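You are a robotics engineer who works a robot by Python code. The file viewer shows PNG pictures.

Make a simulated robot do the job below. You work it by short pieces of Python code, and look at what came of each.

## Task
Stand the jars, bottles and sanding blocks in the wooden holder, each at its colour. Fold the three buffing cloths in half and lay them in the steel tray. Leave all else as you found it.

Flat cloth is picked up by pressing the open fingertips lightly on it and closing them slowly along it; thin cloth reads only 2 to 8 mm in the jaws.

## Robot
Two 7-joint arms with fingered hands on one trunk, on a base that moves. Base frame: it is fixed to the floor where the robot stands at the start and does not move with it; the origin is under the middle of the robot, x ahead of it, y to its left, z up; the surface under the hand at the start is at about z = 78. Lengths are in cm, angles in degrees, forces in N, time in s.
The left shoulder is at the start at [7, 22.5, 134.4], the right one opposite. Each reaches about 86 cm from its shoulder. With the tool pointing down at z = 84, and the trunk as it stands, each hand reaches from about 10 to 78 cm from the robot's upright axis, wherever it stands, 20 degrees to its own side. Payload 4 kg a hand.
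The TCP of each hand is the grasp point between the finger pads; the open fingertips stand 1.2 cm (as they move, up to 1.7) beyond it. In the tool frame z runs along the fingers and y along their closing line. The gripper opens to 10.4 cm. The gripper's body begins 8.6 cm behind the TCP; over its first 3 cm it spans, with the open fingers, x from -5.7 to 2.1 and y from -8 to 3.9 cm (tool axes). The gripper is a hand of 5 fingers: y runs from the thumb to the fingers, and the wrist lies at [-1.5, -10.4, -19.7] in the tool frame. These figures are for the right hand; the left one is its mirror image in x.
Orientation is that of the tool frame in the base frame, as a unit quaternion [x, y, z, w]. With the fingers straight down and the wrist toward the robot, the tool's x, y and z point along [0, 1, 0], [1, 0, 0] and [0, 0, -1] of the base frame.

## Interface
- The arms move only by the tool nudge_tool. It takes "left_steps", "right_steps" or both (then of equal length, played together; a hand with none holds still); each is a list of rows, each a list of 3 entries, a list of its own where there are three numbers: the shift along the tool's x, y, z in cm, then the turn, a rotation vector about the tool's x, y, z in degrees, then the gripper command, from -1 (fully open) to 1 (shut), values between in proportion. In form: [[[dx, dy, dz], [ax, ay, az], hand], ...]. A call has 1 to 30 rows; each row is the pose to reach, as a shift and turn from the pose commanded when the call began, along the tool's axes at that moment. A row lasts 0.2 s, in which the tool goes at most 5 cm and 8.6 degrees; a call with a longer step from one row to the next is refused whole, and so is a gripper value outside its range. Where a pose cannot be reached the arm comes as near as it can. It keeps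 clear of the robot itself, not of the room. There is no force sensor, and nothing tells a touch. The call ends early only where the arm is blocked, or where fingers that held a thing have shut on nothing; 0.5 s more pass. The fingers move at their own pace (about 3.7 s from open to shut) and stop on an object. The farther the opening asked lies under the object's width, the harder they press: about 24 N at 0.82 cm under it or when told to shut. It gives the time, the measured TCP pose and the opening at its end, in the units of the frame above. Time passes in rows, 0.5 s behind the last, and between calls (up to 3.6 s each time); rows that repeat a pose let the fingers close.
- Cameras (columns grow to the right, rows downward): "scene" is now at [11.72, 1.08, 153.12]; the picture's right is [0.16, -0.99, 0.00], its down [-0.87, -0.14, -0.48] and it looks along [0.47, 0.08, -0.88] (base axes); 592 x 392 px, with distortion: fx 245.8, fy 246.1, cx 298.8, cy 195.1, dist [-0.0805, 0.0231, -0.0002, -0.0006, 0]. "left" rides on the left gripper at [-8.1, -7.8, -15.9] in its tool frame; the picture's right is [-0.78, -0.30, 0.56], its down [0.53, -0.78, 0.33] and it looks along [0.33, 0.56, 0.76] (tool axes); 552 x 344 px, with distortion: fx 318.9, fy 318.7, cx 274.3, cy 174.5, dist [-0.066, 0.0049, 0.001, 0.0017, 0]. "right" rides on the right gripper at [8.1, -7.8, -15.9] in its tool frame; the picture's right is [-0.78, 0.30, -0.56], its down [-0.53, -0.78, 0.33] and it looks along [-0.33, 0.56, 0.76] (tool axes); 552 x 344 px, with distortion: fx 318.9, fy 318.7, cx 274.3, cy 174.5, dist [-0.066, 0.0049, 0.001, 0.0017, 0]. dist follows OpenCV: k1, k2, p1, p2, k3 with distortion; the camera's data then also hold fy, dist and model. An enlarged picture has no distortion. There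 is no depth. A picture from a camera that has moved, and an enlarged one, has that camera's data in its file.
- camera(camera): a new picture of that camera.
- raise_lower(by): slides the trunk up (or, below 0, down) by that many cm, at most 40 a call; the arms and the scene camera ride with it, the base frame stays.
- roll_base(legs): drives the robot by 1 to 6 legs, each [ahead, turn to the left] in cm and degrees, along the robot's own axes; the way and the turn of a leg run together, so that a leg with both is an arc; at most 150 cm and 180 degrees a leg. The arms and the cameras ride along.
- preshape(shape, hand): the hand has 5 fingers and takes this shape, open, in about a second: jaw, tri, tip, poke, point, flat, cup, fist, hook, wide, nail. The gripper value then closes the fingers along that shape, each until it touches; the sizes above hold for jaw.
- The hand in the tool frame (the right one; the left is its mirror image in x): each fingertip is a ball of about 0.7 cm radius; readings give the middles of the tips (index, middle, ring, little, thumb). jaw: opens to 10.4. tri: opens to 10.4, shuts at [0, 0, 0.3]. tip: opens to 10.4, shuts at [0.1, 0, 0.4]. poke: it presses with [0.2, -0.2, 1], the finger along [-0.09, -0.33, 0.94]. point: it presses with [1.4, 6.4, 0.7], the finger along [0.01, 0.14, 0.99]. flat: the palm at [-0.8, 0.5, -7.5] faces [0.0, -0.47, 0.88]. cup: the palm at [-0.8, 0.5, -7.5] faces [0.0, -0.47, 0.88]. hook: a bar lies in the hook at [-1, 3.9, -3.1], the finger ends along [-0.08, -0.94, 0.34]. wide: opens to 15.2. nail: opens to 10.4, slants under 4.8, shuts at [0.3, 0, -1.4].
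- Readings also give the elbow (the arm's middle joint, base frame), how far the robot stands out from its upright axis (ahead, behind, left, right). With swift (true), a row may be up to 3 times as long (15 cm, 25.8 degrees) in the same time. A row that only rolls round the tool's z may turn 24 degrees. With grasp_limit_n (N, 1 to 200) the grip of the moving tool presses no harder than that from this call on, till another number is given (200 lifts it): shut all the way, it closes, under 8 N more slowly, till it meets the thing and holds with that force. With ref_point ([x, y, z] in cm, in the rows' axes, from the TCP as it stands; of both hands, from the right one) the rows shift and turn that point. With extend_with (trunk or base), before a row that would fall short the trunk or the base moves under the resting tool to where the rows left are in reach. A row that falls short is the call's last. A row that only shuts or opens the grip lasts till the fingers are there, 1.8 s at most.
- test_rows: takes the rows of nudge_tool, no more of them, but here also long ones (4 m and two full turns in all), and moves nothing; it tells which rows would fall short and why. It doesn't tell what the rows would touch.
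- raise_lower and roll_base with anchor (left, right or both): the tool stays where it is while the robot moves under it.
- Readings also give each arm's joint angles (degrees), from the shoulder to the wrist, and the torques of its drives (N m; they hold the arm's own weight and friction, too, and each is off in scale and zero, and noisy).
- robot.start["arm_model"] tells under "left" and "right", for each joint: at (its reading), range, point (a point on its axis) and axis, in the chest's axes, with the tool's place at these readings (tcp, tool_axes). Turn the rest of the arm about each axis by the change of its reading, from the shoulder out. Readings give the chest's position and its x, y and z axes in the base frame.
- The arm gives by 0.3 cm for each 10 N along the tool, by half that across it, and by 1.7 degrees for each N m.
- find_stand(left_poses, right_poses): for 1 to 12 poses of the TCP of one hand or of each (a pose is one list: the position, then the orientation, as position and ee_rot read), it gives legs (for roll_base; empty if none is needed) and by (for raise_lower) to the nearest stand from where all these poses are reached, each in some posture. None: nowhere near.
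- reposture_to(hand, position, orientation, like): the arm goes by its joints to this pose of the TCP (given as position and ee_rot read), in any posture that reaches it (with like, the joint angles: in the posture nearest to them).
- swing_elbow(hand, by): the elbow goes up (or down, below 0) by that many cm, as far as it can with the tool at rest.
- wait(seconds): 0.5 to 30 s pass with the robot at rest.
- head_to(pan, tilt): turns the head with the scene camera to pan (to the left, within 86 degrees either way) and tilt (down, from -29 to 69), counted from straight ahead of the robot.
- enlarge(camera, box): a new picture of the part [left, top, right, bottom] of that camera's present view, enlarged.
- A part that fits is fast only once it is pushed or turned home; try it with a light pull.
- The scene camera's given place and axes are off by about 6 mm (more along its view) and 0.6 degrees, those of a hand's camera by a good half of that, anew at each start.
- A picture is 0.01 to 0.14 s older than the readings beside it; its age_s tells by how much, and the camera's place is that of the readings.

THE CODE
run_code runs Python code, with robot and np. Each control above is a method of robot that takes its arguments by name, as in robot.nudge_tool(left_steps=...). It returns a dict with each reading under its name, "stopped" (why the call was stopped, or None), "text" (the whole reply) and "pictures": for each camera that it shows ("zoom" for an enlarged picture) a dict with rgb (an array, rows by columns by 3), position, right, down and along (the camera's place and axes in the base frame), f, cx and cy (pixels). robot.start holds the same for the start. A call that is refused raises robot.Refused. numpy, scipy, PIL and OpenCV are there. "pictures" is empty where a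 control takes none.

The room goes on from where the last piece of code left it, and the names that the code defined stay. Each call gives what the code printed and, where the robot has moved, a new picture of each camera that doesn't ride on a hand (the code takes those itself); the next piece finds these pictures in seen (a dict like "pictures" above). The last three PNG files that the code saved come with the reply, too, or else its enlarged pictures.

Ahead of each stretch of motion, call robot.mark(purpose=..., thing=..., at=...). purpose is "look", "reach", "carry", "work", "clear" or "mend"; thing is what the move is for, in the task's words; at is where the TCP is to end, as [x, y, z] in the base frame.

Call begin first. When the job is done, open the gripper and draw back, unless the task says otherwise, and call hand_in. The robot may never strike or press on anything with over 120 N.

Request:
begin()

```text
The code runs in /workdir/runs/start0.
clock: 0.0
left_position: [59.91, 21.36, 98.49]
left_ee_rot: [0.707, 0.707, 0.0, 0.0]
left_opening: 10.37
left_shape: jaw
left_fingertips: [[-0.61, 5.74, 0.28], [1.12, 5.95, 0.35], [2.84, 6.01, -0.02], [4.32, 5.62, -1.88], [-0.01, -5.95, 0.13]]
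left_joint angles: [24.8, 16.7, -15.7, 97.1, 12.5, -80.6, 17.3]
left_joint torques: [14.67, 2.86, 3.91, 6.97, -0.24, 0.78, -0.18]
left_elbow: [22.1, 31.5, 106.3]
right_position: [52.34, -22.83, 93.0]
right_ee_rot: [0.707, 0.707, 0.0, 0.0]
right_opening: 10.37
right_shape: jaw
right_fingertips: [[0.68, 5.85, 0.37], [-1.11, 5.93, 0.39], [-2.76, 5.96, -0.04], [-4.33, 5.71, -1.8], [-0.04, -5.91, 0.18]]
right_joint angles: [8.1, 18.3, -11.7, 107.6, 10.2, -75.3, 16.8]
right_joint torques: [10.17, 2.69, 2.2, 5.18, -0.21, 0.77, -0.04]
right_elbow: [13.4, -32.5, 103.5]
trunk travel left (down, up): [-83.9, 10.1]
robot x, y, heading: [0.31, 0.02, -0.1]
stands out: [68.0, 27.0, 38.0, 39.0]
chest position: [0.02, -0.0, 134.35]
chest axes: [[1.0, 0.0, -0.0002], [0.0, 1.0, 0.0], [0.0002, 0.0, 1.0]]
head pan, tilt: [9.2, 61.4]
at 0 s; pictures: scene
```

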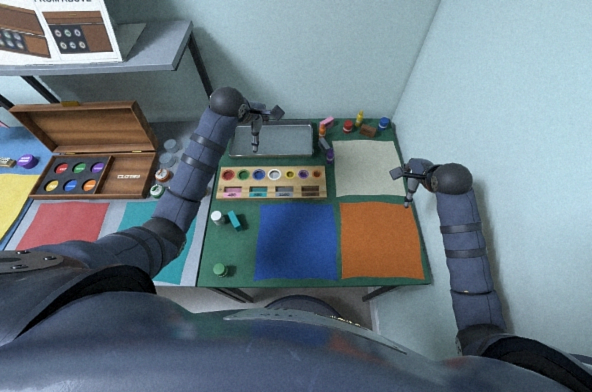

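```python
print(robot.start.keys())
print({k:v for k,v in robot.start['pictures']['scene'].items() if k!='rgb'})
print(robot.start['arm_model'])
from PIL import Image
def save(p,name):
    Image.fromarray(np.asarray(p['rgb']).astype(np.uint8)).save(name)
r=robot.enlarge(camera='scene',box=[190,100,440,300]); z0=r['pictures']['zoom']; print({k:v for k,v in z0.items() if k!='rgb'}, z0['rgb'].shape); save(z0,'a.png')
r=robot.enlarge(camera='scene',box=[205,145,335,215]); z1=r['pictures']['zoom']; save(z1,'b.png')
r=robot.enlarge(camera='scene',box=[305,100,405,175]); z2=r['pictures']['zoom']; save(z2,'c.png')
print(r['text'])
```

```text
dict_keys(['stopped', 'text', 'clock', 'left_position', 'left_ee_rot', 'left_opening', 'left_shape', 'left_fingertips', 'left_joint angles', 'left_joint torques', 'left_elbow', 'right_position', 'right_ee_rot', 'right_opening', 'right_shape', 'right_fingertips', 'right_joint angles', 'right_joint torques', 'right_elbow', 'trunk travel left (down, up)', 'robot x, y, heading', 'stands out', 'chest position', 'chest axes', 'head pan, tilt', 'pictures', 'arm_model'])
{'position': array([ 11.72,   1.08, 153.12]), 'right': array([ 0.1606, -0.987 ,  0.    ]), 'down': array([-0.8669, -0.1411, -0.478 ]), 'along': array([ 0.4718,  0.0768, -0.8784]), 'f': 245.8, 'cx': 298.8, 'cy': 195.1, 'fy': 246.1, 'dist': array([-0.0805,  0.0231, -0.0002, -0.0006,  0.    ]), 'model': 'radial', 'age_s': 0.024}
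{'left': {'at': [24.79, 16.69, -15.74, 97.06, 12.48, -80.61, 17.29], 'range': [[-66.0, 170.0], [-23.0, 147.0], [-147.0, 147.0], [2.0, 144.0], [-164.0, 164.0], [-115.0, 115.0], [-172.0, 172.0]], 'point': [[6.98, 15.5, 0.01], [6.98, 22.5, 0.01], [10.96, 25.34, -8.6], [22.05, 31.46, -28.02], [31.5, 29.05, -25.33], [49.42, 22.87, -16.11], [52.74, 22.87, -20.5]], 'axis': [[0.0, -1.0, 0.0], [0.9078, 0.0, 0.4194], [-0.4017, -0.2872, 0.8696], [-0.1304, -0.9219, -0.3647], [-0.8502, 0.2932, -0.4373], [-0.2376, -0.9548, -0.1784], [-0.6022, 0.0007, 0.7983]], 'slides': [False, False, False, False, False, False, False], 'tcp': [59.88, 21.36, -35.83], 'tool_axes': [[0.0004, 1.0, -0.0006], [1.0, -0.0004, 0.0005], [0.0005, -0.0006, -1.0]]}, 'right': {'at': [8.11, 18.34, -11.73, 107.56, 10.23, -75.33, 16.77], 'range': [[-66.0, 170.0], [-23.0, 147.0], [-147.0, 147.0], [2.0, 144.0], [-164.0, 164.0], [-115.0, 115.0], [-172.0, 172.0]], 'point': [[6.98, -15.5, 0.01], [6.98, -22.5, 0.01], [8.31, -25.61, -9.3], [13.36, -32.5, -30.85], [23.06, -30.21, -29.08], [41.87, -24.33, -21.59], [45.18, -24.33, -25.99]], 'axis': [[0.0, -1.0, 0.0], [-0.99, 0.0, -0.1413], [0.1341, -0.3146, -0.9397], [0.1577, -0.9294, 0.3337], [0.8923, 0.2789, 0.355], [0.2303, -0.9576, 0.1733], [0.6016, 0.0002, -0.7988]], 'slides': [False, False, False, False, False, False, False], 'tcp': [52.31, -22.83, -41.32], 'tool_axes': [[0.0002, 1.0, 0.0004], [1.0, -0.0002, -0.0003], [-0.0003, 0.0004, -1.0]]}}
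{'position': array([ 11.72,   1.08, 153.12]), 'right': array([ 0.1606, -0.987 ,  0.    ]), 'down': array([-0.8669, -0.1411, -0.478 ]), 'along': array([ 0.4718,  0.0768, -0.8784]), 'f': 465.2, 'cx': 262.8, 'cy': 186.3, 'age_s': 0.024} (393, 592, 3)
5.07 times; it has an f, cx and cy of its own
at 0 s; pictures: a.png, b.png, c.png
```

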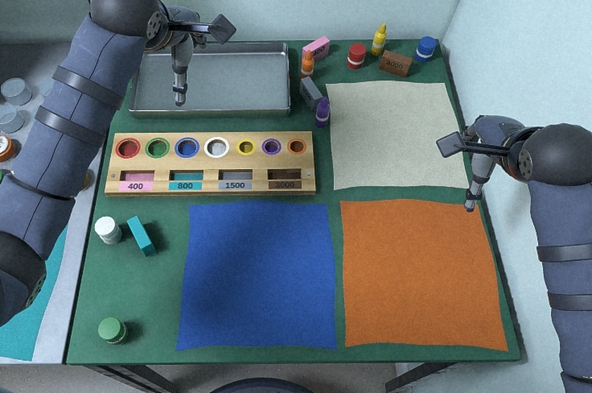

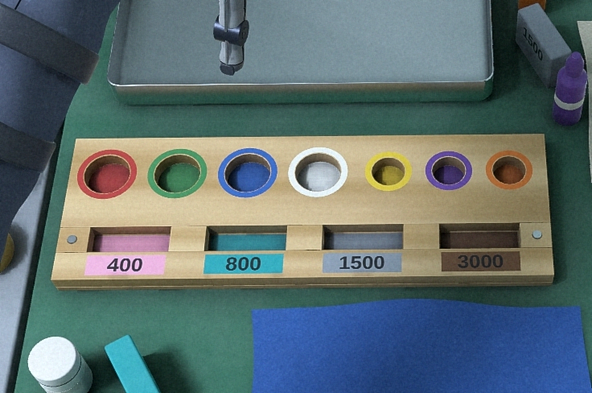

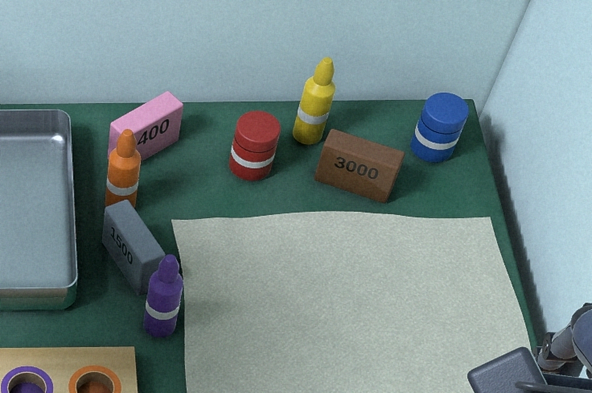

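```python
import cv2
from scipy.spatial.transform import Rotation as R
S0=robot.start['pictures']['scene']
rl=robot.camera(camera='left'); L0=rl['pictures']['left']
rr=robot.camera(camera='right'); R0=rr['pictures']['right']
def up(p,name,s=2):
    im=Image.fromarray(np.asarray(p['rgb']).astype(np.uint8)); im=im.resize((im.width*s,im.height*s),Image.LANCZOS); im.save(name)
up(L0,'a.png');up(R0,'b.png')
r=robot.enlarge(camera='scene',box=[0,0,230,290]); z3=r['pictures']['zoom']; up(z3,'c.png')
print({k:v for k,v in L0.items() if k!='rgb'});print({k:v for k,v in R0.items() if k!='rgb'})
```

```text
{'position': array([ 52.1 ,  13.21, 114.27]), 'right': array([-0.2953, -0.7773, -0.5556]), 'down': array([-0.7775,  0.5335, -0.3332]), 'along': array([ 0.5554,  0.3336, -0.7618]), 'f': 318.9, 'cx': 274.3, 'cy': 174.5, 'fy': 318.7, 'dist': array([-0.066 ,  0.0049,  0.001 ,  0.0017,  0.    ]), 'model': 'radial', 'age_s': 0.017}
{'position': array([ 44.6 , -14.71, 108.85]), 'right': array([ 0.2973, -0.7755,  0.5569]), 'down': array([-0.7765, -0.5359, -0.3316]), 'along': array([ 0.5556, -0.3339, -0.7615]), 'f': 318.9, 'cx': 274.3, 'cy': 174.5, 'fy': 318.7, 'dist': array([-0.066 ,  0.0049,  0.001 ,  0.0017,  0.    ]), 'model': 'radial', 'age_s': 0.019}
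at 0 s; pictures: a.png, b.png, c.png
```

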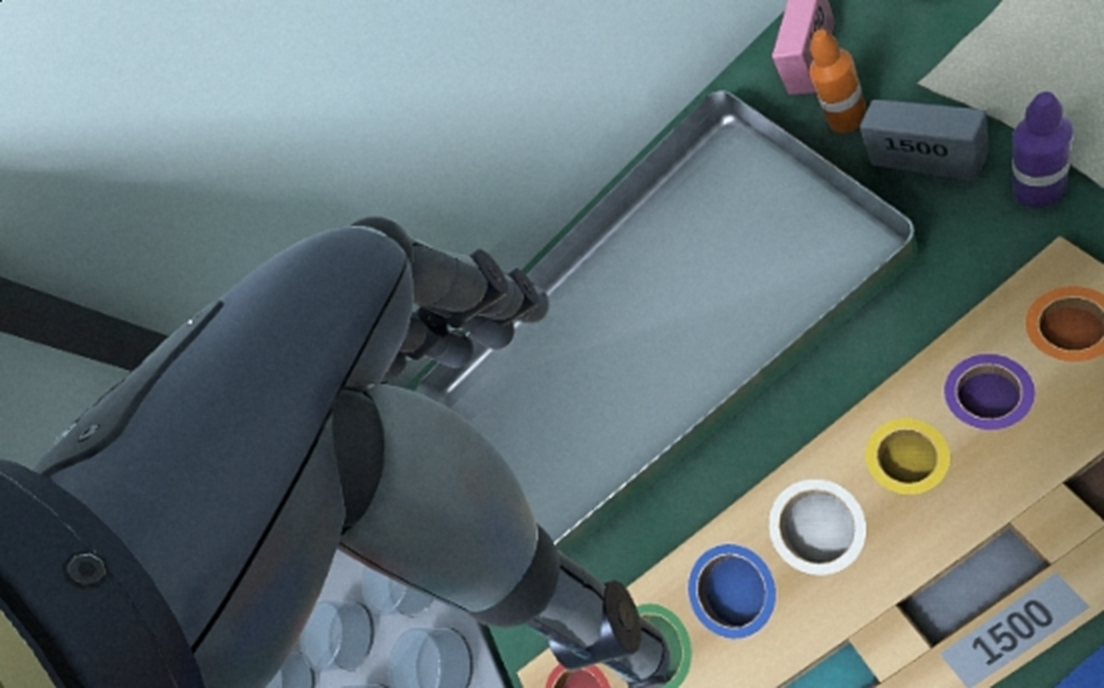

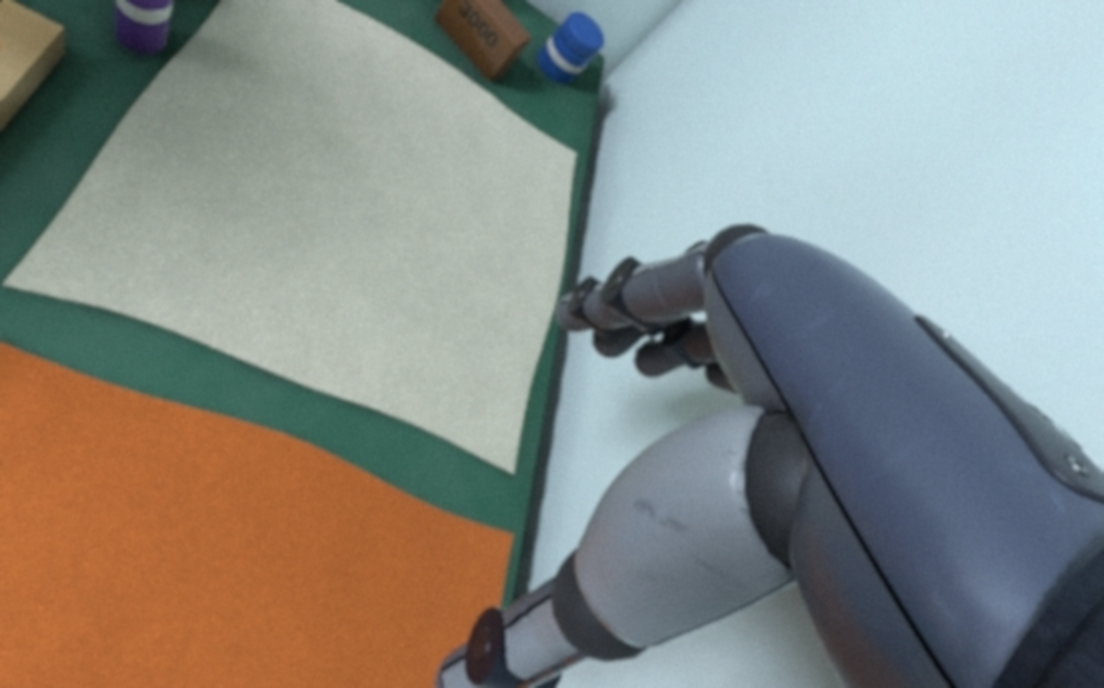

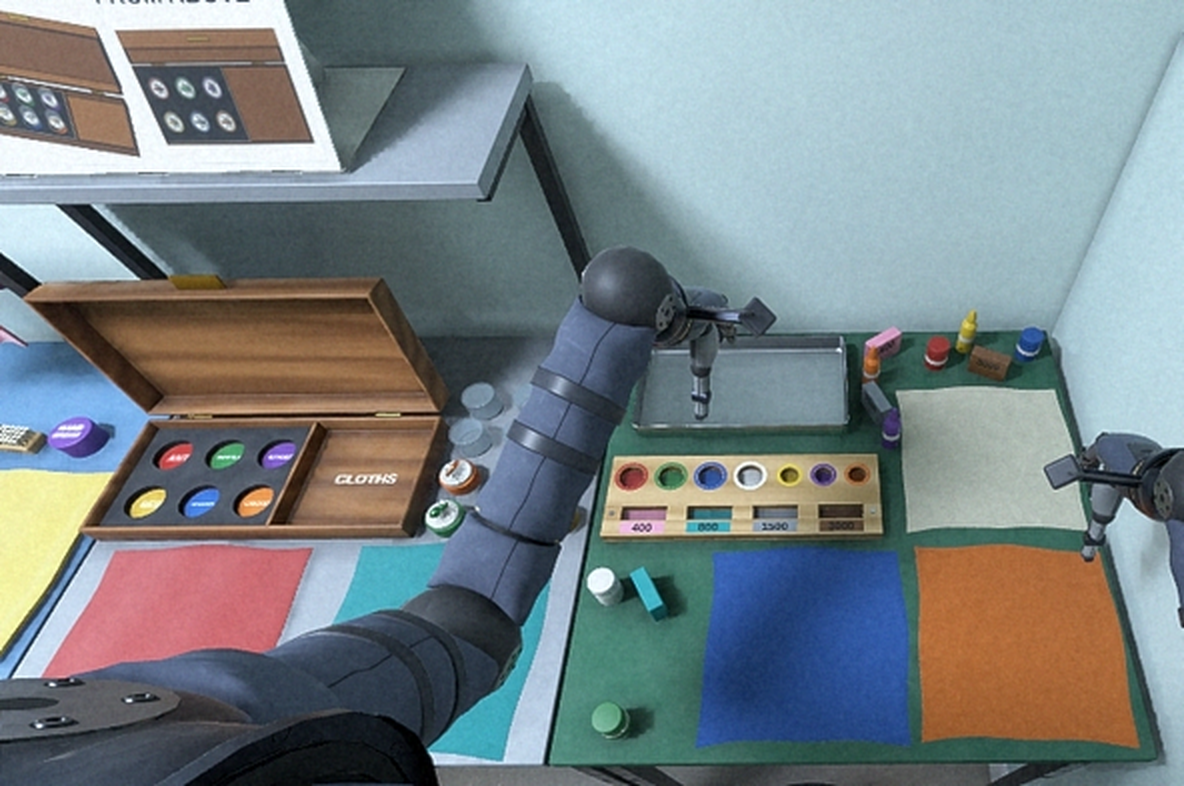

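```python
def ray(p,u,v):
    fx=p['f']; fy=p.get('fy',fx)
    if 'dist' in p and p['dist'] is not None:
        K=np.array([[fx,0,p['cx']],[0,fy,p['cy']],[0,0,1.]])
        x,y=cv2.undistortPoints(np.array([[[u,v]]],float),K,np.array(p['dist'],float))[0,0]
    else:
        x=(u-p['cx'])/fx;y=(v-p['cy'])/fy
    d=np.array(p['right'])*x+np.array(p['down'])*y+np.array(p['along'])
    return np.array(p['position'],float),d/np.linalg.norm(d)
def hit(p,u,v,z):
    o,d=ray(p,u,v); return o+d*(z-o[2])/d[2]
def proj(p,P):
    P=np.asarray(P,float); q=P-np.array(p['position'])
    X=q@np.array(p['right']);Y=q@np.array(p['down']);Z=q@np.array(p['along'])
    x=X/Z;y=Y/Z
    if 'dist' in p and p['dist'] is not None:
        k1,k2,p1,p2,k3=p['dist']; r2=x*x+y*y; c=1+k1*r2+k2*r2*r2+k3*r2**3
        x,y=x*c+2*p1*x*y+p2*(r2+2*x*x), y*c+p1*(r2+2*y*y)+2*p2*x*y
    return np.stack([p['f']*x+p['cx'],p.get('fy',p['f'])*y+p['cy']],-1)
def tri(obs):
    A=np.zeros((3,3));b=np.zeros(3);rs=[]
    for p,u,v in obs:
        o,d=ray(p,u,v);M=np.eye(3)-np.outer(d,d);A+=M;b+=M@o;rs.append((o,M))
    X=np.linalg.solve(A,b)
    return X,[round(float(np.linalg.norm(M@(X-o))),2) for o,M in rs]
from PIL import ImageDraw
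def ortho(ps,x0,x1,y0,y1,z,s,name=None,grid=5,T=None):
    # image: up=+x, left=+y
    H=int((x1-x0)*s);W=int((y1-y0)*s)
    xs=x1-(np.arange(H)+.5)/s; ys=y1-(np.arange(W)+.5)/s
    X,Y=np.meshgrid(xs,ys,indexing='ij');P=np.stack([X,Y,np.full_like(X,z)],-1)
    if T is not None: P=T(P)
    out=np.zeros((H,W,3),np.uint8)
    for p in ps:
        uv=proj(p,P).astype(np.float32); im=np.asarray(p['rgb']).astype(np.uint8)
        Z=(P-np.array(p['position']))@np.array(p['along'])
        m=(uv[...,0]>0)&(uv[...,0]<im.shape[1]-1)&(uv[...,1]>0)&(uv[...,1]<im.shape[0]-1)&(Z>0)
        o=cv2.remap(im,uv[...,0],uv[...,1],cv2.INTER_CUBIC); out[m]=o[m]
    if name:
        I=Image.fromarray(out);d=ImageDraw.Draw(I,'RGBA')
        if grid:
            for x in np.arange(np.ceil(x0/grid)*grid,x1,grid):
                d.line([(0,(x1-x)*s),(W,(x1-x)*s)],fill=(255,255,255,70));d.text((2,(x1-x)*s),'%g'%x,fill=(255,255,0,255))
            for y in np.arange(np.ceil(y0/grid)*grid,y1,grid):
                d.line([((y1-y)*s,0),((y1-y)*s,H)],fill=(255,255,255,70));d.text(((y1-y)*s+2,2),'%g'%y,fill=(255,255,0,255))
        I.save(name)
    return out
def tiles(cam,x0,y0,x1,y1,w,h):
    ps=[]
    for y in np.arange(y0,y1,h*0.85):
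        for x in np.arange(x0,x1,w*0.85):
            ps.append(robot.enlarge(camera=cam,box=[float(x),float(y),float(x+w),float(y+h)])['pictures']['zoom'])
    return ps
T0=tiles('scene',185,100,420,290,100,66)
print(len(T0))
ortho([S0]+T0,15,90,-35,45,78,14,'a.png');
```

```text
12
at 0 s; pictures: a.png
```

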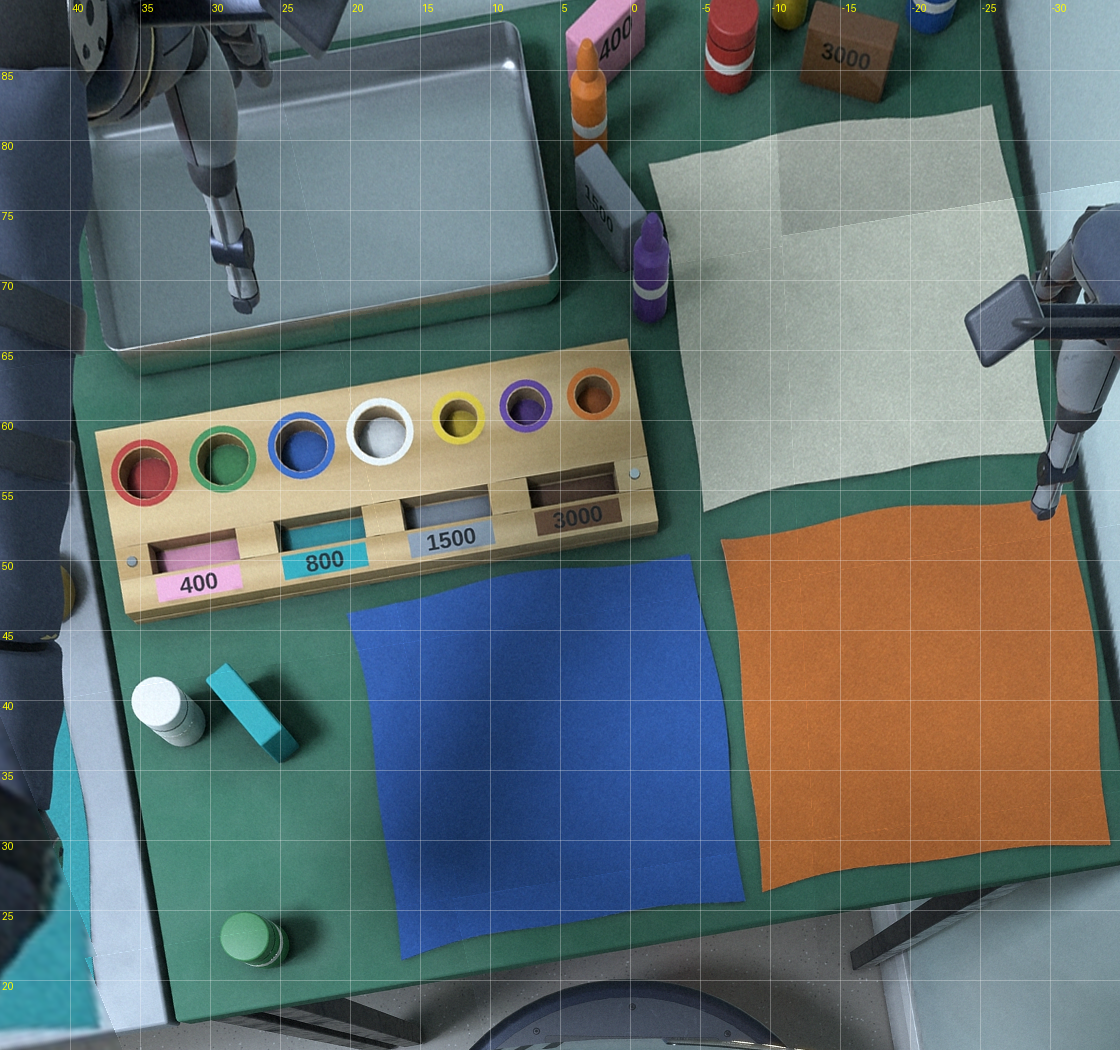

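```python
TL=tiles('left',200,0,520,330,138,86); TR=tiles('right',0,0,320,330,138,86)
a=ortho([S0]+T0,45,97,-32,30,78,16,'a.png');
b=ortho([L0]+TL,45,97,-32,30,78,16,'b.png');
c=ortho([R0]+TR,45,97,-32,30,78,16,'c.png');
```

```text
Traceback (most recent call last):
  File "code4", line 2, in <module>
    TL=tiles('left',200,0,520,330,138,86); TR=tiles('right',0,0,320,330,138,86)
  File "code3", line 53, in tiles
    ps.append(robot.enlarge(camera=cam,box=[float(x),float(y),float(x+w),float(y+h)])['pictures']['zoom'])
              ~~~~~~~~~~~~~^^^^^^^^^^^^^^^^^^^^^^^^^^^^^^^^^^^^^^^^^^^^^^^^^^^^^^^^^^
Refused: 572.6 is not a number from 0 to 552
at 0 s; pictures: 020_zoom.png, 021_zoom.png
```

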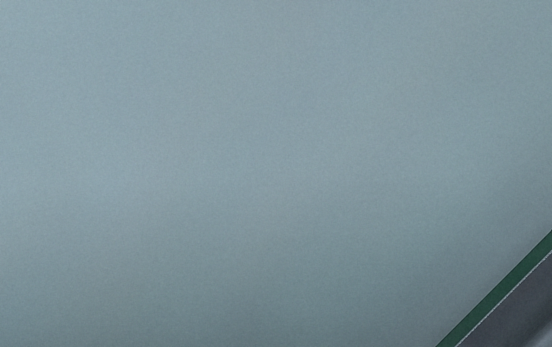

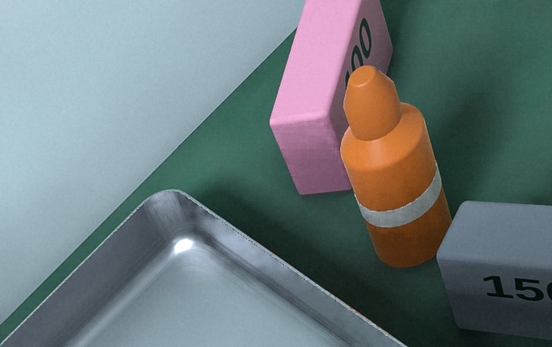

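```python
SZ={'scene':(592,392),'left':(552,344),'right':(552,344)}
def tiles(cam,x0,y0,x1,y1,w,h=None):
    W,H=SZ[cam]; h=h or w*H/W
    nx=max(1,int(np.ceil((x1-x0-w)/(w*0.85)))+1); ny=max(1,int(np.ceil((y1-y0-h)/(h*0.85)))+1)
    ps=[]
    for y in np.linspace(y0,y1-h,ny):
        for x in np.linspace(x0,x1-w,nx):
            xx=min(max(x,0),W-w);yy=min(max(y,0),H-h)
            ps.append(robot.enlarge(camera=cam,box=[float(xx),float(yy),float(xx+w),float(yy+h)])['pictures']['zoom'])
    return ps
TL=tiles('left',200,0,552,344,138); TR=tiles('right',0,0,320,344,138)
a=ortho([S0]+T0,45,97,-32,30,78,16,'a.png');
b=ortho([L0]+TL,45,97,-32,30,78,16,'b.png');
c=ortho([R0]+TR,45,97,-32,30,78,16,'c.png');
```

```text
at 0 s; pictures: a.png, b.png, c.png
```

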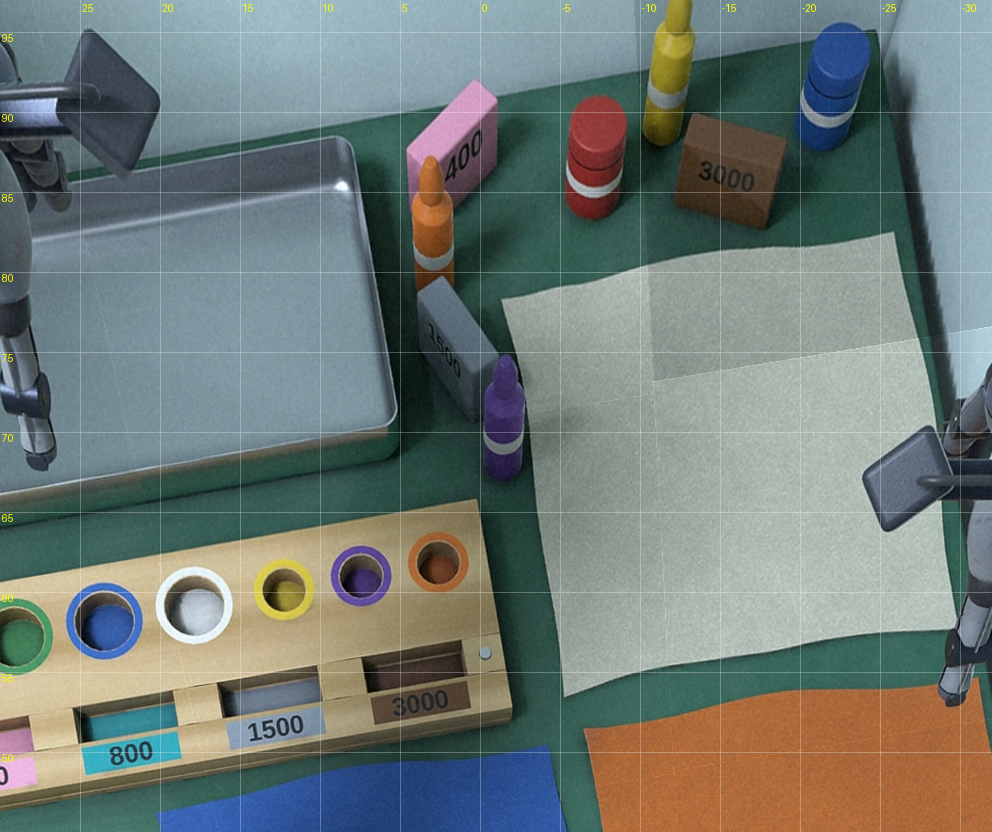

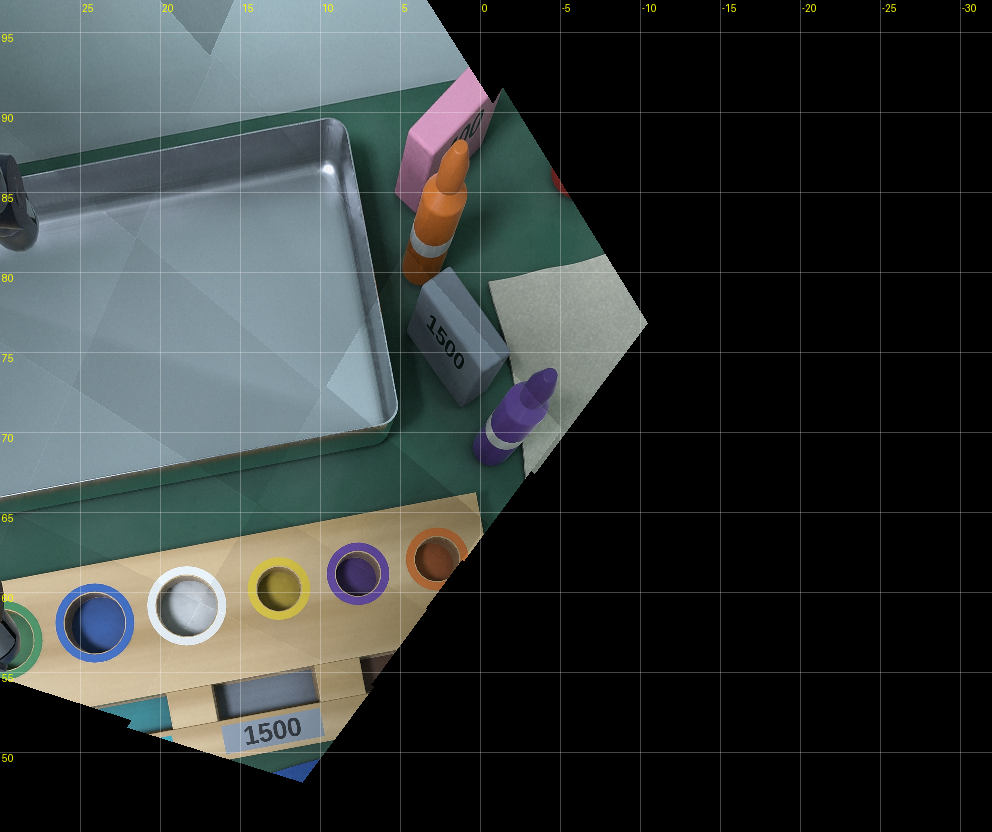

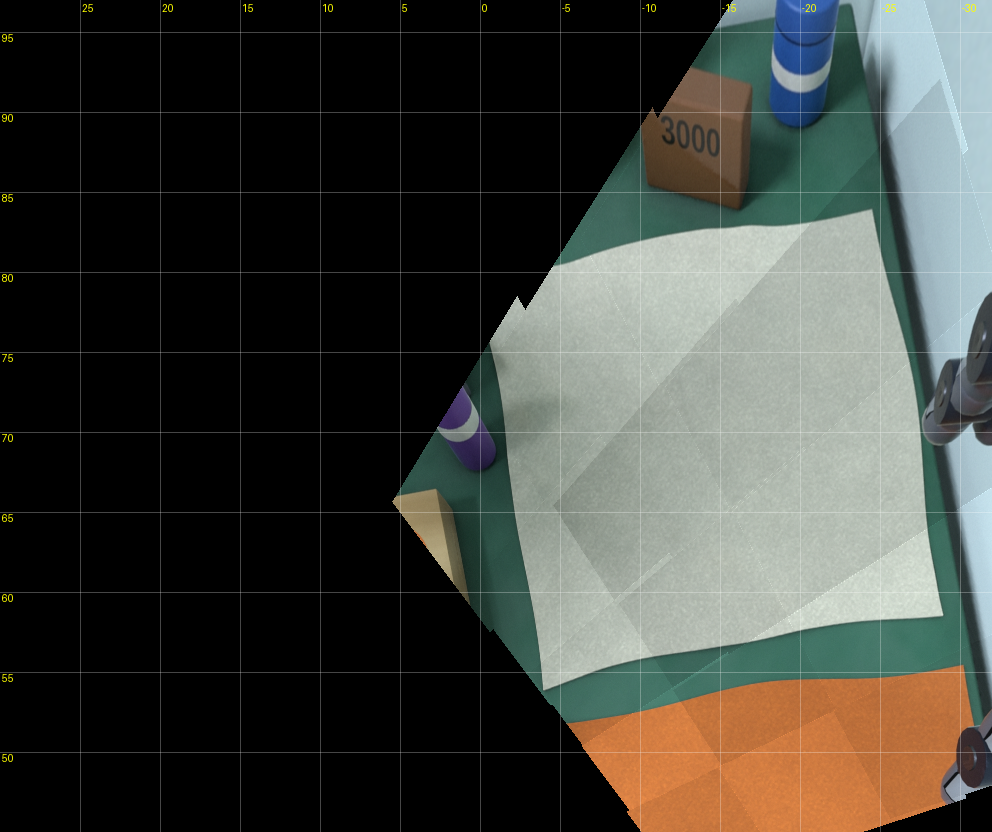

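```python
z4=robot.enlarge(camera='scene',box=[330,260,480,360])['pictures']['zoom']; up(z4,'a.png')
z5=robot.enlarge(camera='scene',box=[340,0,592,170])['pictures']['zoom']; up(z5,'b.png')
ortho([S0,z4],-10,60,-70,20,0,12,'c.png');
```

```text
at 0 s; pictures: a.png, b.png, c.png
```

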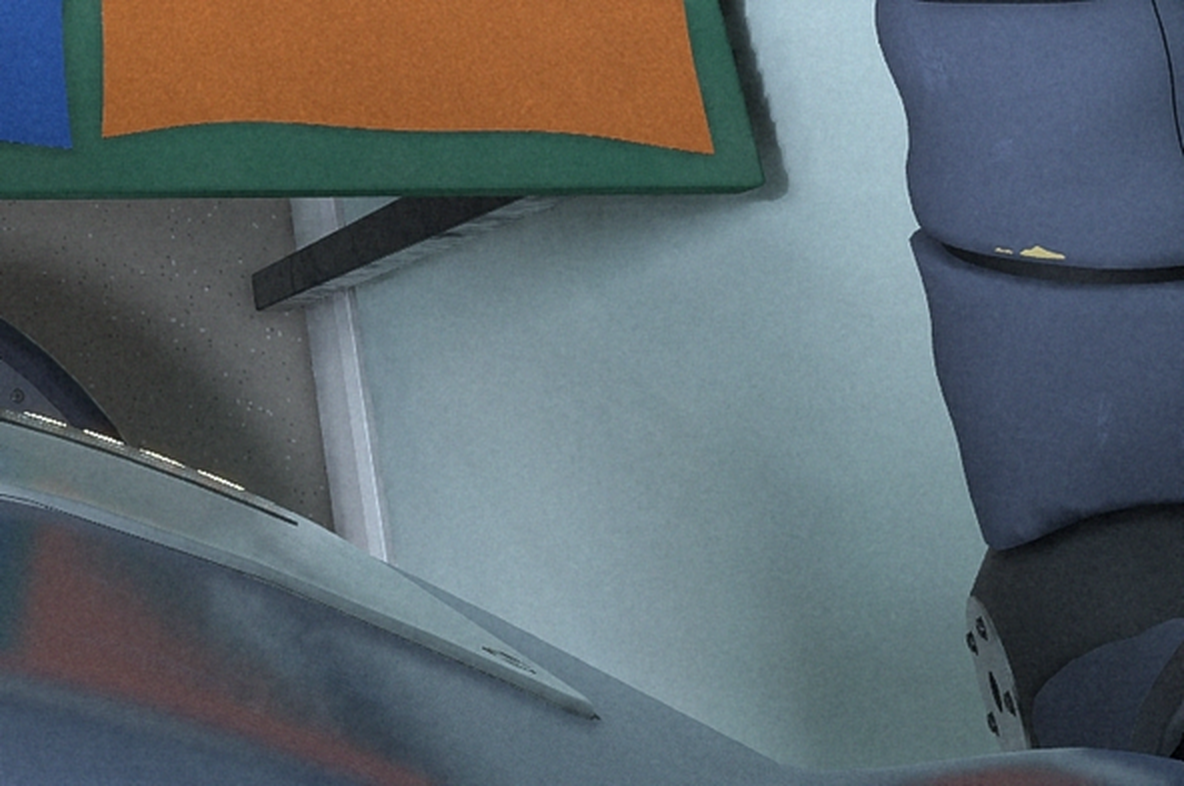

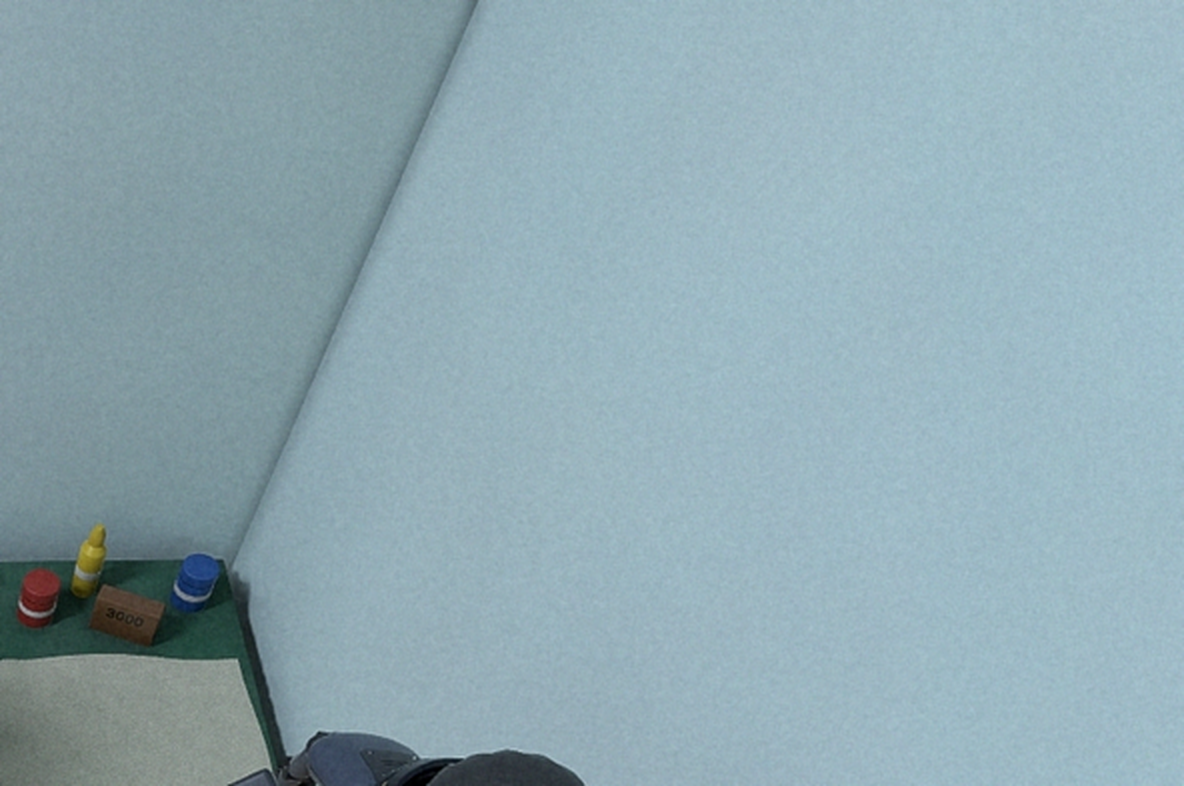

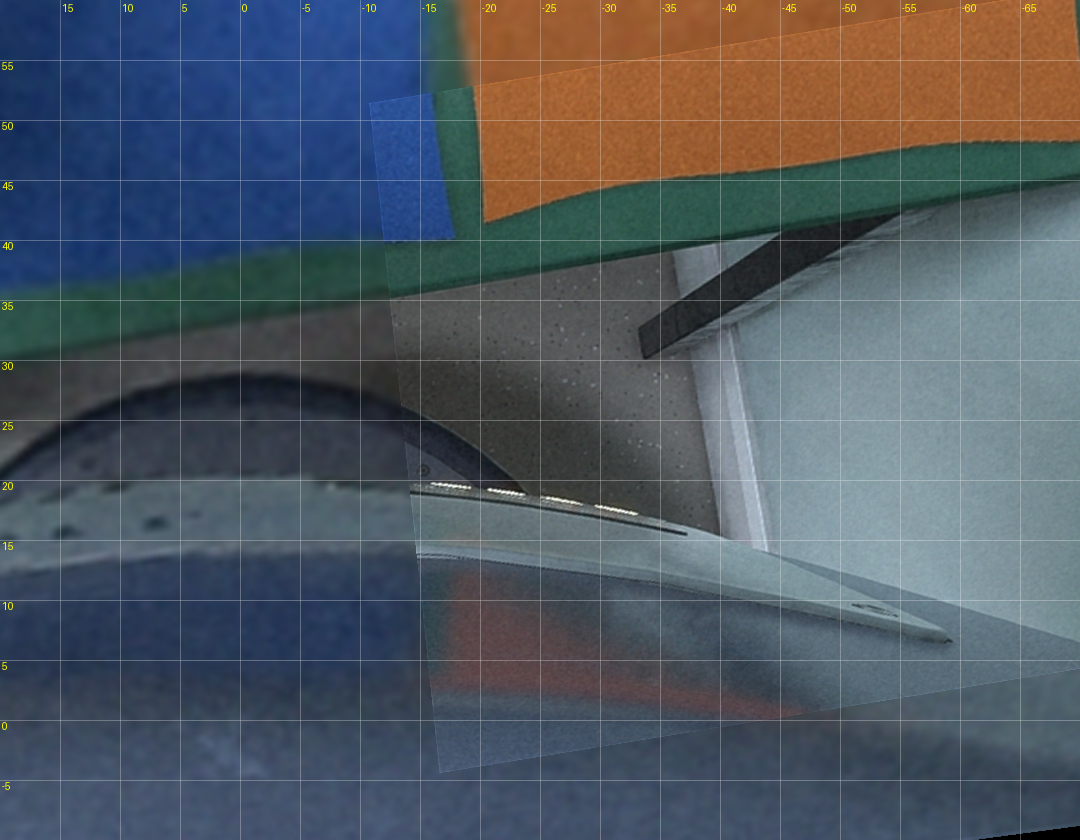

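```python
import time
t=time.time(); r=robot.enlarge(camera='left',box=[0,0,184,114.6]); print(time.time()-t, r.keys())
r=robot.test_rows(right_steps=[[[8,25,5],[0,0,0],0]]); print(r['text']); print(r.keys())
r=robot.test_rows(right_steps=[[[2,38,10],[0,0,0],0]]); print(r['text'])
print(robot.find_stand(right_poses=[[90.7,-20,82,0.707,0.707,0,0],[90,-10,82,0.707,0.707,0,0],[52,5,82,0.707,0.707,0,0]])['text'])
print([m for m in dir(robot) if not m.startswith('_')])
```

```text
0.438795804977417 dict_keys(['stopped', 'text', '2.67 times; it has an f, cx and cy of its own', 'pictures'])
right hand would fall short: row 1 (row 1: the arm is stretched; short by 1.8 cm and 0.0 degrees; the last pose is in reach with the trunk moved by -5.0 cm; with extend_with the robot looks for a place from which the rows are in reach)
right fingertips at the last pose, as now bent (base frame): [[83.1, -14.2, 87.7], [83.2, -15.9, 87.6], [83.2, -17.6, 88.0], [83.0, -19.1, 89.9], [71.4, -14.8, 87.8]]
dict_keys(['stopped', 'text', 'right hand would fall short', 'right fingertips at the last pose, as now bent (base frame)', 'pictures'])
right hand would fall short: row 1 (row 1: the arm is stretched; short by 15.6 cm and 0.0 degrees; no clear posture reaches the last pose from here; it does with the base 20.0 cm ahead and 0.0 to the left and the trunk moved by -15.0; with extend_with the robot looks for a place from which the rows are in reach)
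right fingertips at the last pose, as now bent (base frame): [[96.1, -20.2, 82.7], [96.2, -21.9, 82.6], [96.2, -23.6, 83.0], [96.0, -25.1, 84.9], [84.4, -20.8, 82.8]]
legs: [[22.5, 0.0], [0.0, 15.0]]
by: -10.0
['Refused', 'start']
at 0 s; pictures: scene, 054_zoom.png
```

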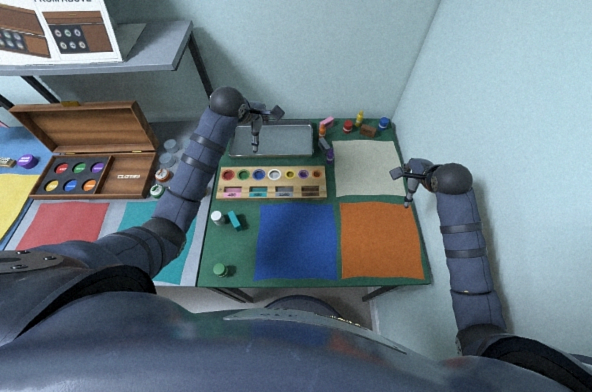

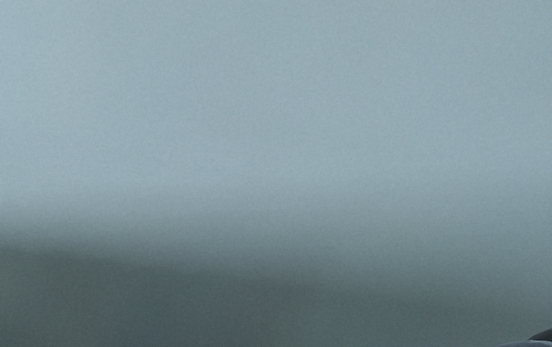

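```python
import pickle
F0={'scene':245.8,'left':318.9,'right':318.9}
def mosaic(cam,box=None,zoom=3.0):
    W,H=SZ[cam]
    if box is None: box=[0,0,W,H]
    w=W/zoom; h=H/zoom
    b=list(box)
    if b[2]-b[0]<w: c=(b[0]+b[2])/2; b[0]=c-w/2;b[2]=c+w/2
    if b[3]-b[1]<h: c=(b[1]+b[3])/2; b[1]=c-h/2;b[3]=c+h/2
    ps=tiles(cam,b[0],b[1],b[2],b[3],w)
    f=F0[cam]*zoom
    ex=np.array([[-p['cx']/p['f'],-p['cy']/p['f'],(p['rgb'].shape[1]-1-p['cx'])/p['f'],(p['rgb'].shape[0]-1-p['cy'])/p['f']] for p in ps])
    x0,y0=ex[:,0].min(),ex[:,1].min();x1,y1=ex[:,2].max(),ex[:,3].max()
    Wm=int((x1-x0)*f);Hm=int((y1-y0)*f);cx=-x0*f;cy=-y0*f
    acc=np.zeros((Hm,Wm,3),np.float32);wt=np.zeros((Hm,Wm),np.float32)
    for p in ps:
        s=f/p['f'];M=np.array([[s,0,cx-s*p['cx']],[0,s,cy-s*p['cy']]])
        im=np.asarray(p['rgb']).astype(np.float32);hh,ww=im.shape[:2]
        wx=np.minimum(np.arange(ww),np.arange(ww)[::-1]).clip(0,60)/60.;wy=np.minimum(np.arange(hh),np.arange(hh)[::-1]).clip(0,45)/45.
        wi=(np.outer(wy,wx)).astype(np.float32)
        wi2=cv2.warpAffine(wi,M,(Wm,Hm),flags=cv2.INTER_LINEAR)
        acc+=cv2.warpAffine(im,M,(Wm,Hm),flags=cv2.INTER_CUBIC,borderMode=cv2.BORDER_REPLICATE)*wi2[...,None];wt+=wi2
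    rgb=(acc/np.maximum(wt,1e-6)[...,None]).clip(0,255).astype(np.uint8)
    p=ps[0]
    Rm=np.stack([p['right'],p['down'],p['along']],1); U,_,Vt=np.linalg.svd(Rm); Rm=U@Vt
    return dict(rgb=rgb,cam=cam,f=f,cx=cx,cy=cy,pos0=np.array(p['position'],float),R0=Rm,position=np.array(p['position'],float),right=Rm[:,0],down=Rm[:,1],along=Rm[:,2])
V={}
V['s0']=mosaic('scene',[185,100,440,295],5.5)
V['l0']=mosaic('left',None,3); V['r0']=mosaic('right',None,3)
for k,v in V.items(): print(k,v['rgb'].shape)
save(V['s0'],'a.png')
z6=robot.enlarge(camera='scene',box=[175,195,275,290])['pictures']['zoom']; up(z6,'b.png')
```

```text
s0 (1112, 1452, 3)
l0 (1119, 1789, 3)
r0 (1119, 1789, 3)
at 0 s; pictures: a.png, b.png
```

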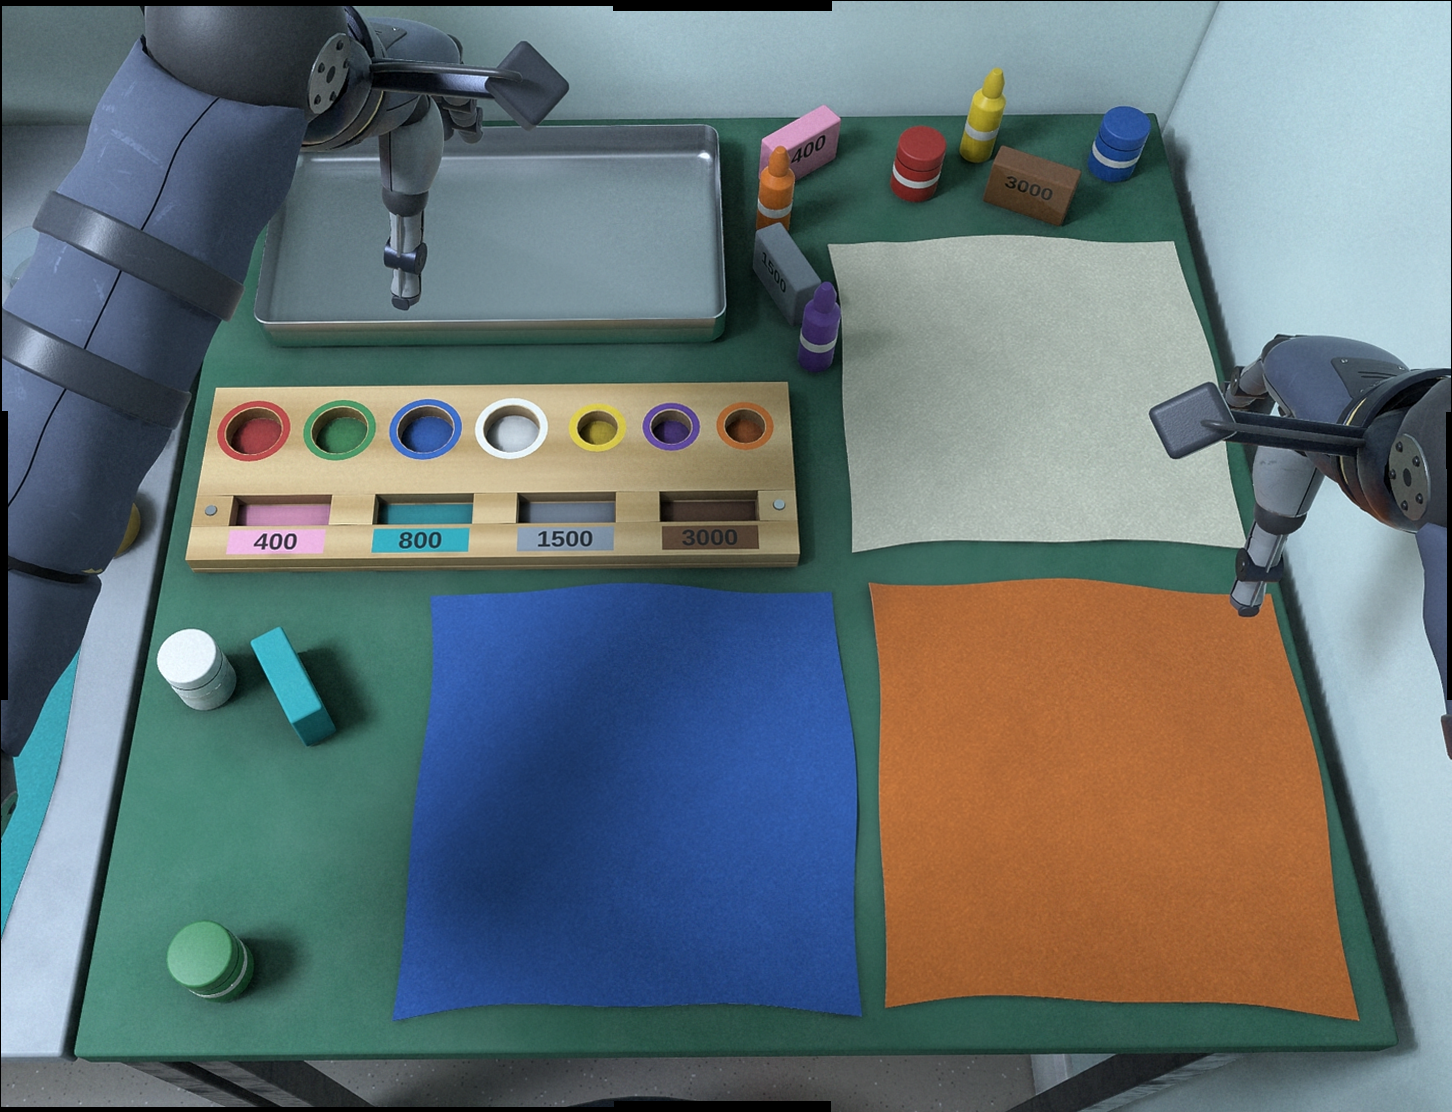

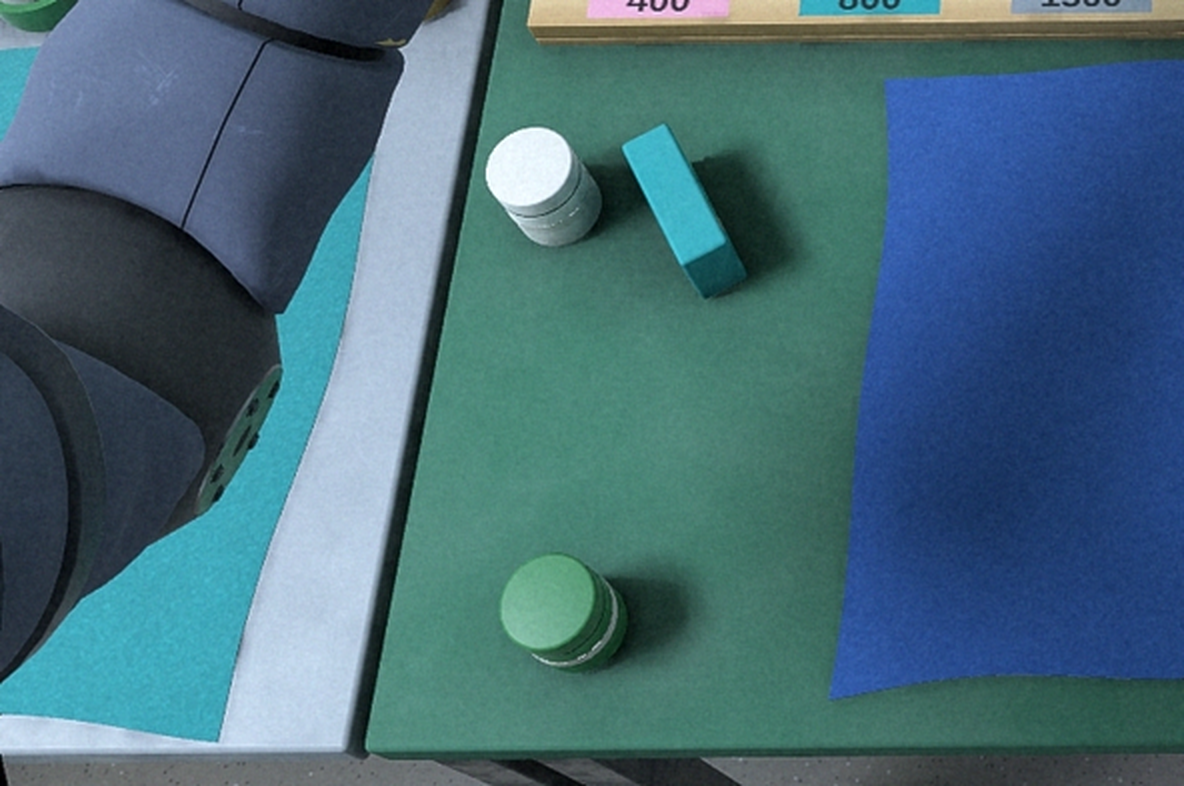

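```python
from scipy.optimize import least_squares
from scipy.ndimage import map_coordinates, gaussian_filter, gaussian_filter1d
np.set_printoptions(precision=2,suppress=True,linewidth=170)
CAL={c:np.zeros(6) for c in ('scene','left','right')}
def posed(v,d):
    Rm=v['R0']@R.from_rotvec(np.radians(d[:3])).as_matrix(); return v['pos0']+v['R0']@d[3:6],Rm
def apply_cal():
    for v in V.values():
        p,Rm=posed(v,CAL[v['cam']]+v.get('own',np.zeros(6))); v.update(position=p,right=Rm[:,0],down=Rm[:,1],along=Rm[:,2])
def lab(v):
    if 'lab' not in v: v['lab']=cv2.GaussianBlur(cv2.cvtColor(v['rgb'],cv2.COLOR_RGB2LAB).astype(np.float32),(0,0),1.0)
    return v['lab']
def samp(v,uv):
    L=lab(v); uv=uv.astype(np.float32); sh=uv.shape[:-1]; u=uv.reshape(sh[0],-1,2)
    return cv2.remap(L,u[...,0],u[...,1],cv2.INTER_LINEAR,borderMode=cv2.BORDER_REPLICATE).reshape(sh+(3,))
def inside(v,uv,m=25):
    return (uv[...,0]>m)&(uv[...,0]<v['rgb'].shape[1]-m)&(uv[...,1]>m)&(uv[...,1]<v['rgb'].shape[0]-m)
def edges(v,P,N,rng,w=(0.6,1,1),n=61):
    t=np.linspace(-rng,rng,n); Q=P[:,None]+N[:,None]*t[None,:,None]; uv=proj(v,Q)
    s=samp(v,uv)*np.array(w); g=np.linalg.norm(gaussian_filter1d(s,1.2,axis=1,order=1),axis=2)
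    i=g[:,1:-1].argmax(1)+1; k=np.arange(len(P)); a,b,c=g[k,i-1],g[k,i],g[k,i+1]
    off=t[i]+(t[1]-t[0])*np.clip(0.5*(a-c)/np.minimum(a-2*b+c,-1e-6),-1,1)
    ok=inside(v,uv[k,i])&(i>2)&(i<n-3)
    return off,b/(t[1]-t[0]),ok
def fit_circle(v,c,z,r,rngs=(0.35,0.2,0.15),w=(0.6,1,1),fixr=False):
    c=np.array(c[:2],float);a=np.linspace(0,2*np.pi,90,endpoint=False);N=np.stack([np.cos(a),np.sin(a),0*a],1)
    for rng in rngs:
        P=np.array([c[0],c[1],z])+r*N; off,g,ok=edges(v,P,N,rng,w)
        if ok.sum()<20: return None
        A=np.c_[N[:,:2],np.ones(90)*(0 if fixr else 1)][ok];o=off[ok]
        x=least_squares(lambda x:A@x-o,np.zeros(3),loss='cauchy',f_scale=0.02).x
        c+=x[:2];r+=x[2]; res=np.abs(A@x-o)
    return c,r,(res<0.03).sum()/90
def ring_init(v,c,z,r,S=1.2):
    a=np.linspace(0,2*np.pi,40,endpoint=False);N=np.stack([np.cos(a),np.sin(a),0*a],1)
    g=np.arange(-S,S+.01,0.1);G=np.array([[x,y,0] for x in g for y in g])+np.array([c[0],c[1],z])
    A=samp(v,proj(v,G[:,None]+(r-0.15)*N));B=samp(v,proj(v,G[:,None]+(r+0.15)*N))
    sc=np.linalg.norm(np.median(A,1)-np.median(B,1),axis=1)-np.mean(np.linalg.norm(B-np.median(B,1)[:,None],axis=2),1)-np.mean(np.linalg.norm(A-np.median(A,1)[:,None],axis=2),1)
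    return G[sc.argmax()]
ZH=80.0
px={'red':(254,430),'green':(339,429),'blue':(426,428),'white':(512,428),'yellow':(597,427),'purple':(671,426),'orange':(745,425)}
LM={}; OBS={}
for k,(u,v_) in px.items(): LM['ring_'+k]=hit(V['s0'],u,v_,ZH)
RR={k:(2.3 if k in('red','green','blue','white') else 1.83) for k in px}
def obs_rings(vn,S=1.2,minq=0.6,names=None):
    v=V[vn];out=[]
    for k in (names or px):
        c=LM['ring_'+k]
        if not inside(v,proj(v,c),40): continue
        c0=ring_init(v,c,c[2],RR[k],S); f=fit_circle(v,c0,c[2],RR[k],rngs=(0.25,0.15,0.12))
        if f is None: continue
        out.append('%s %s r%.2f q%.2f'%(k,f[0]-c[:2],f[1],f[2]))
        if f[2]>=minq:
            P=np.r_[f[0],c[2]]; OBS[(vn,'ring_'+k)]=dict(uv=proj(v,P),s=1.0,ang=f[1]/np.linalg.norm(P-v['position']))
    print(vn,' | '.join(out))
obs_rings('s0');obs_rings('l0')
save(V['l0'],'a.png');save(V['r0'],'b.png')
```

```text
s0 red [-0.03  0.04] r2.32 q0.90 | green [-0.03 -0.02] r2.32 q0.87 | blue [-0.05  0.05] r2.33 q0.91 | white [0.02 0.07] r2.34 q0.96 | yellow [0.02 0.01] r1.84 q0.88 | purple [-0.    0.02] r1.83 q0.94 | orange [-0.02  0.03] r1.84 q0.84
l0 green [1.15 0.59] r2.33 q0.29 | blue [0.74 0.64] r2.33 q1.00 | white [0.87 0.69] r2.34 q1.00 | yellow [0.93 0.65] r1.84 q1.00 | purple [0.96 0.69] r1.84 q1.00
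at 0 s; pictures: a.png, b.png
```

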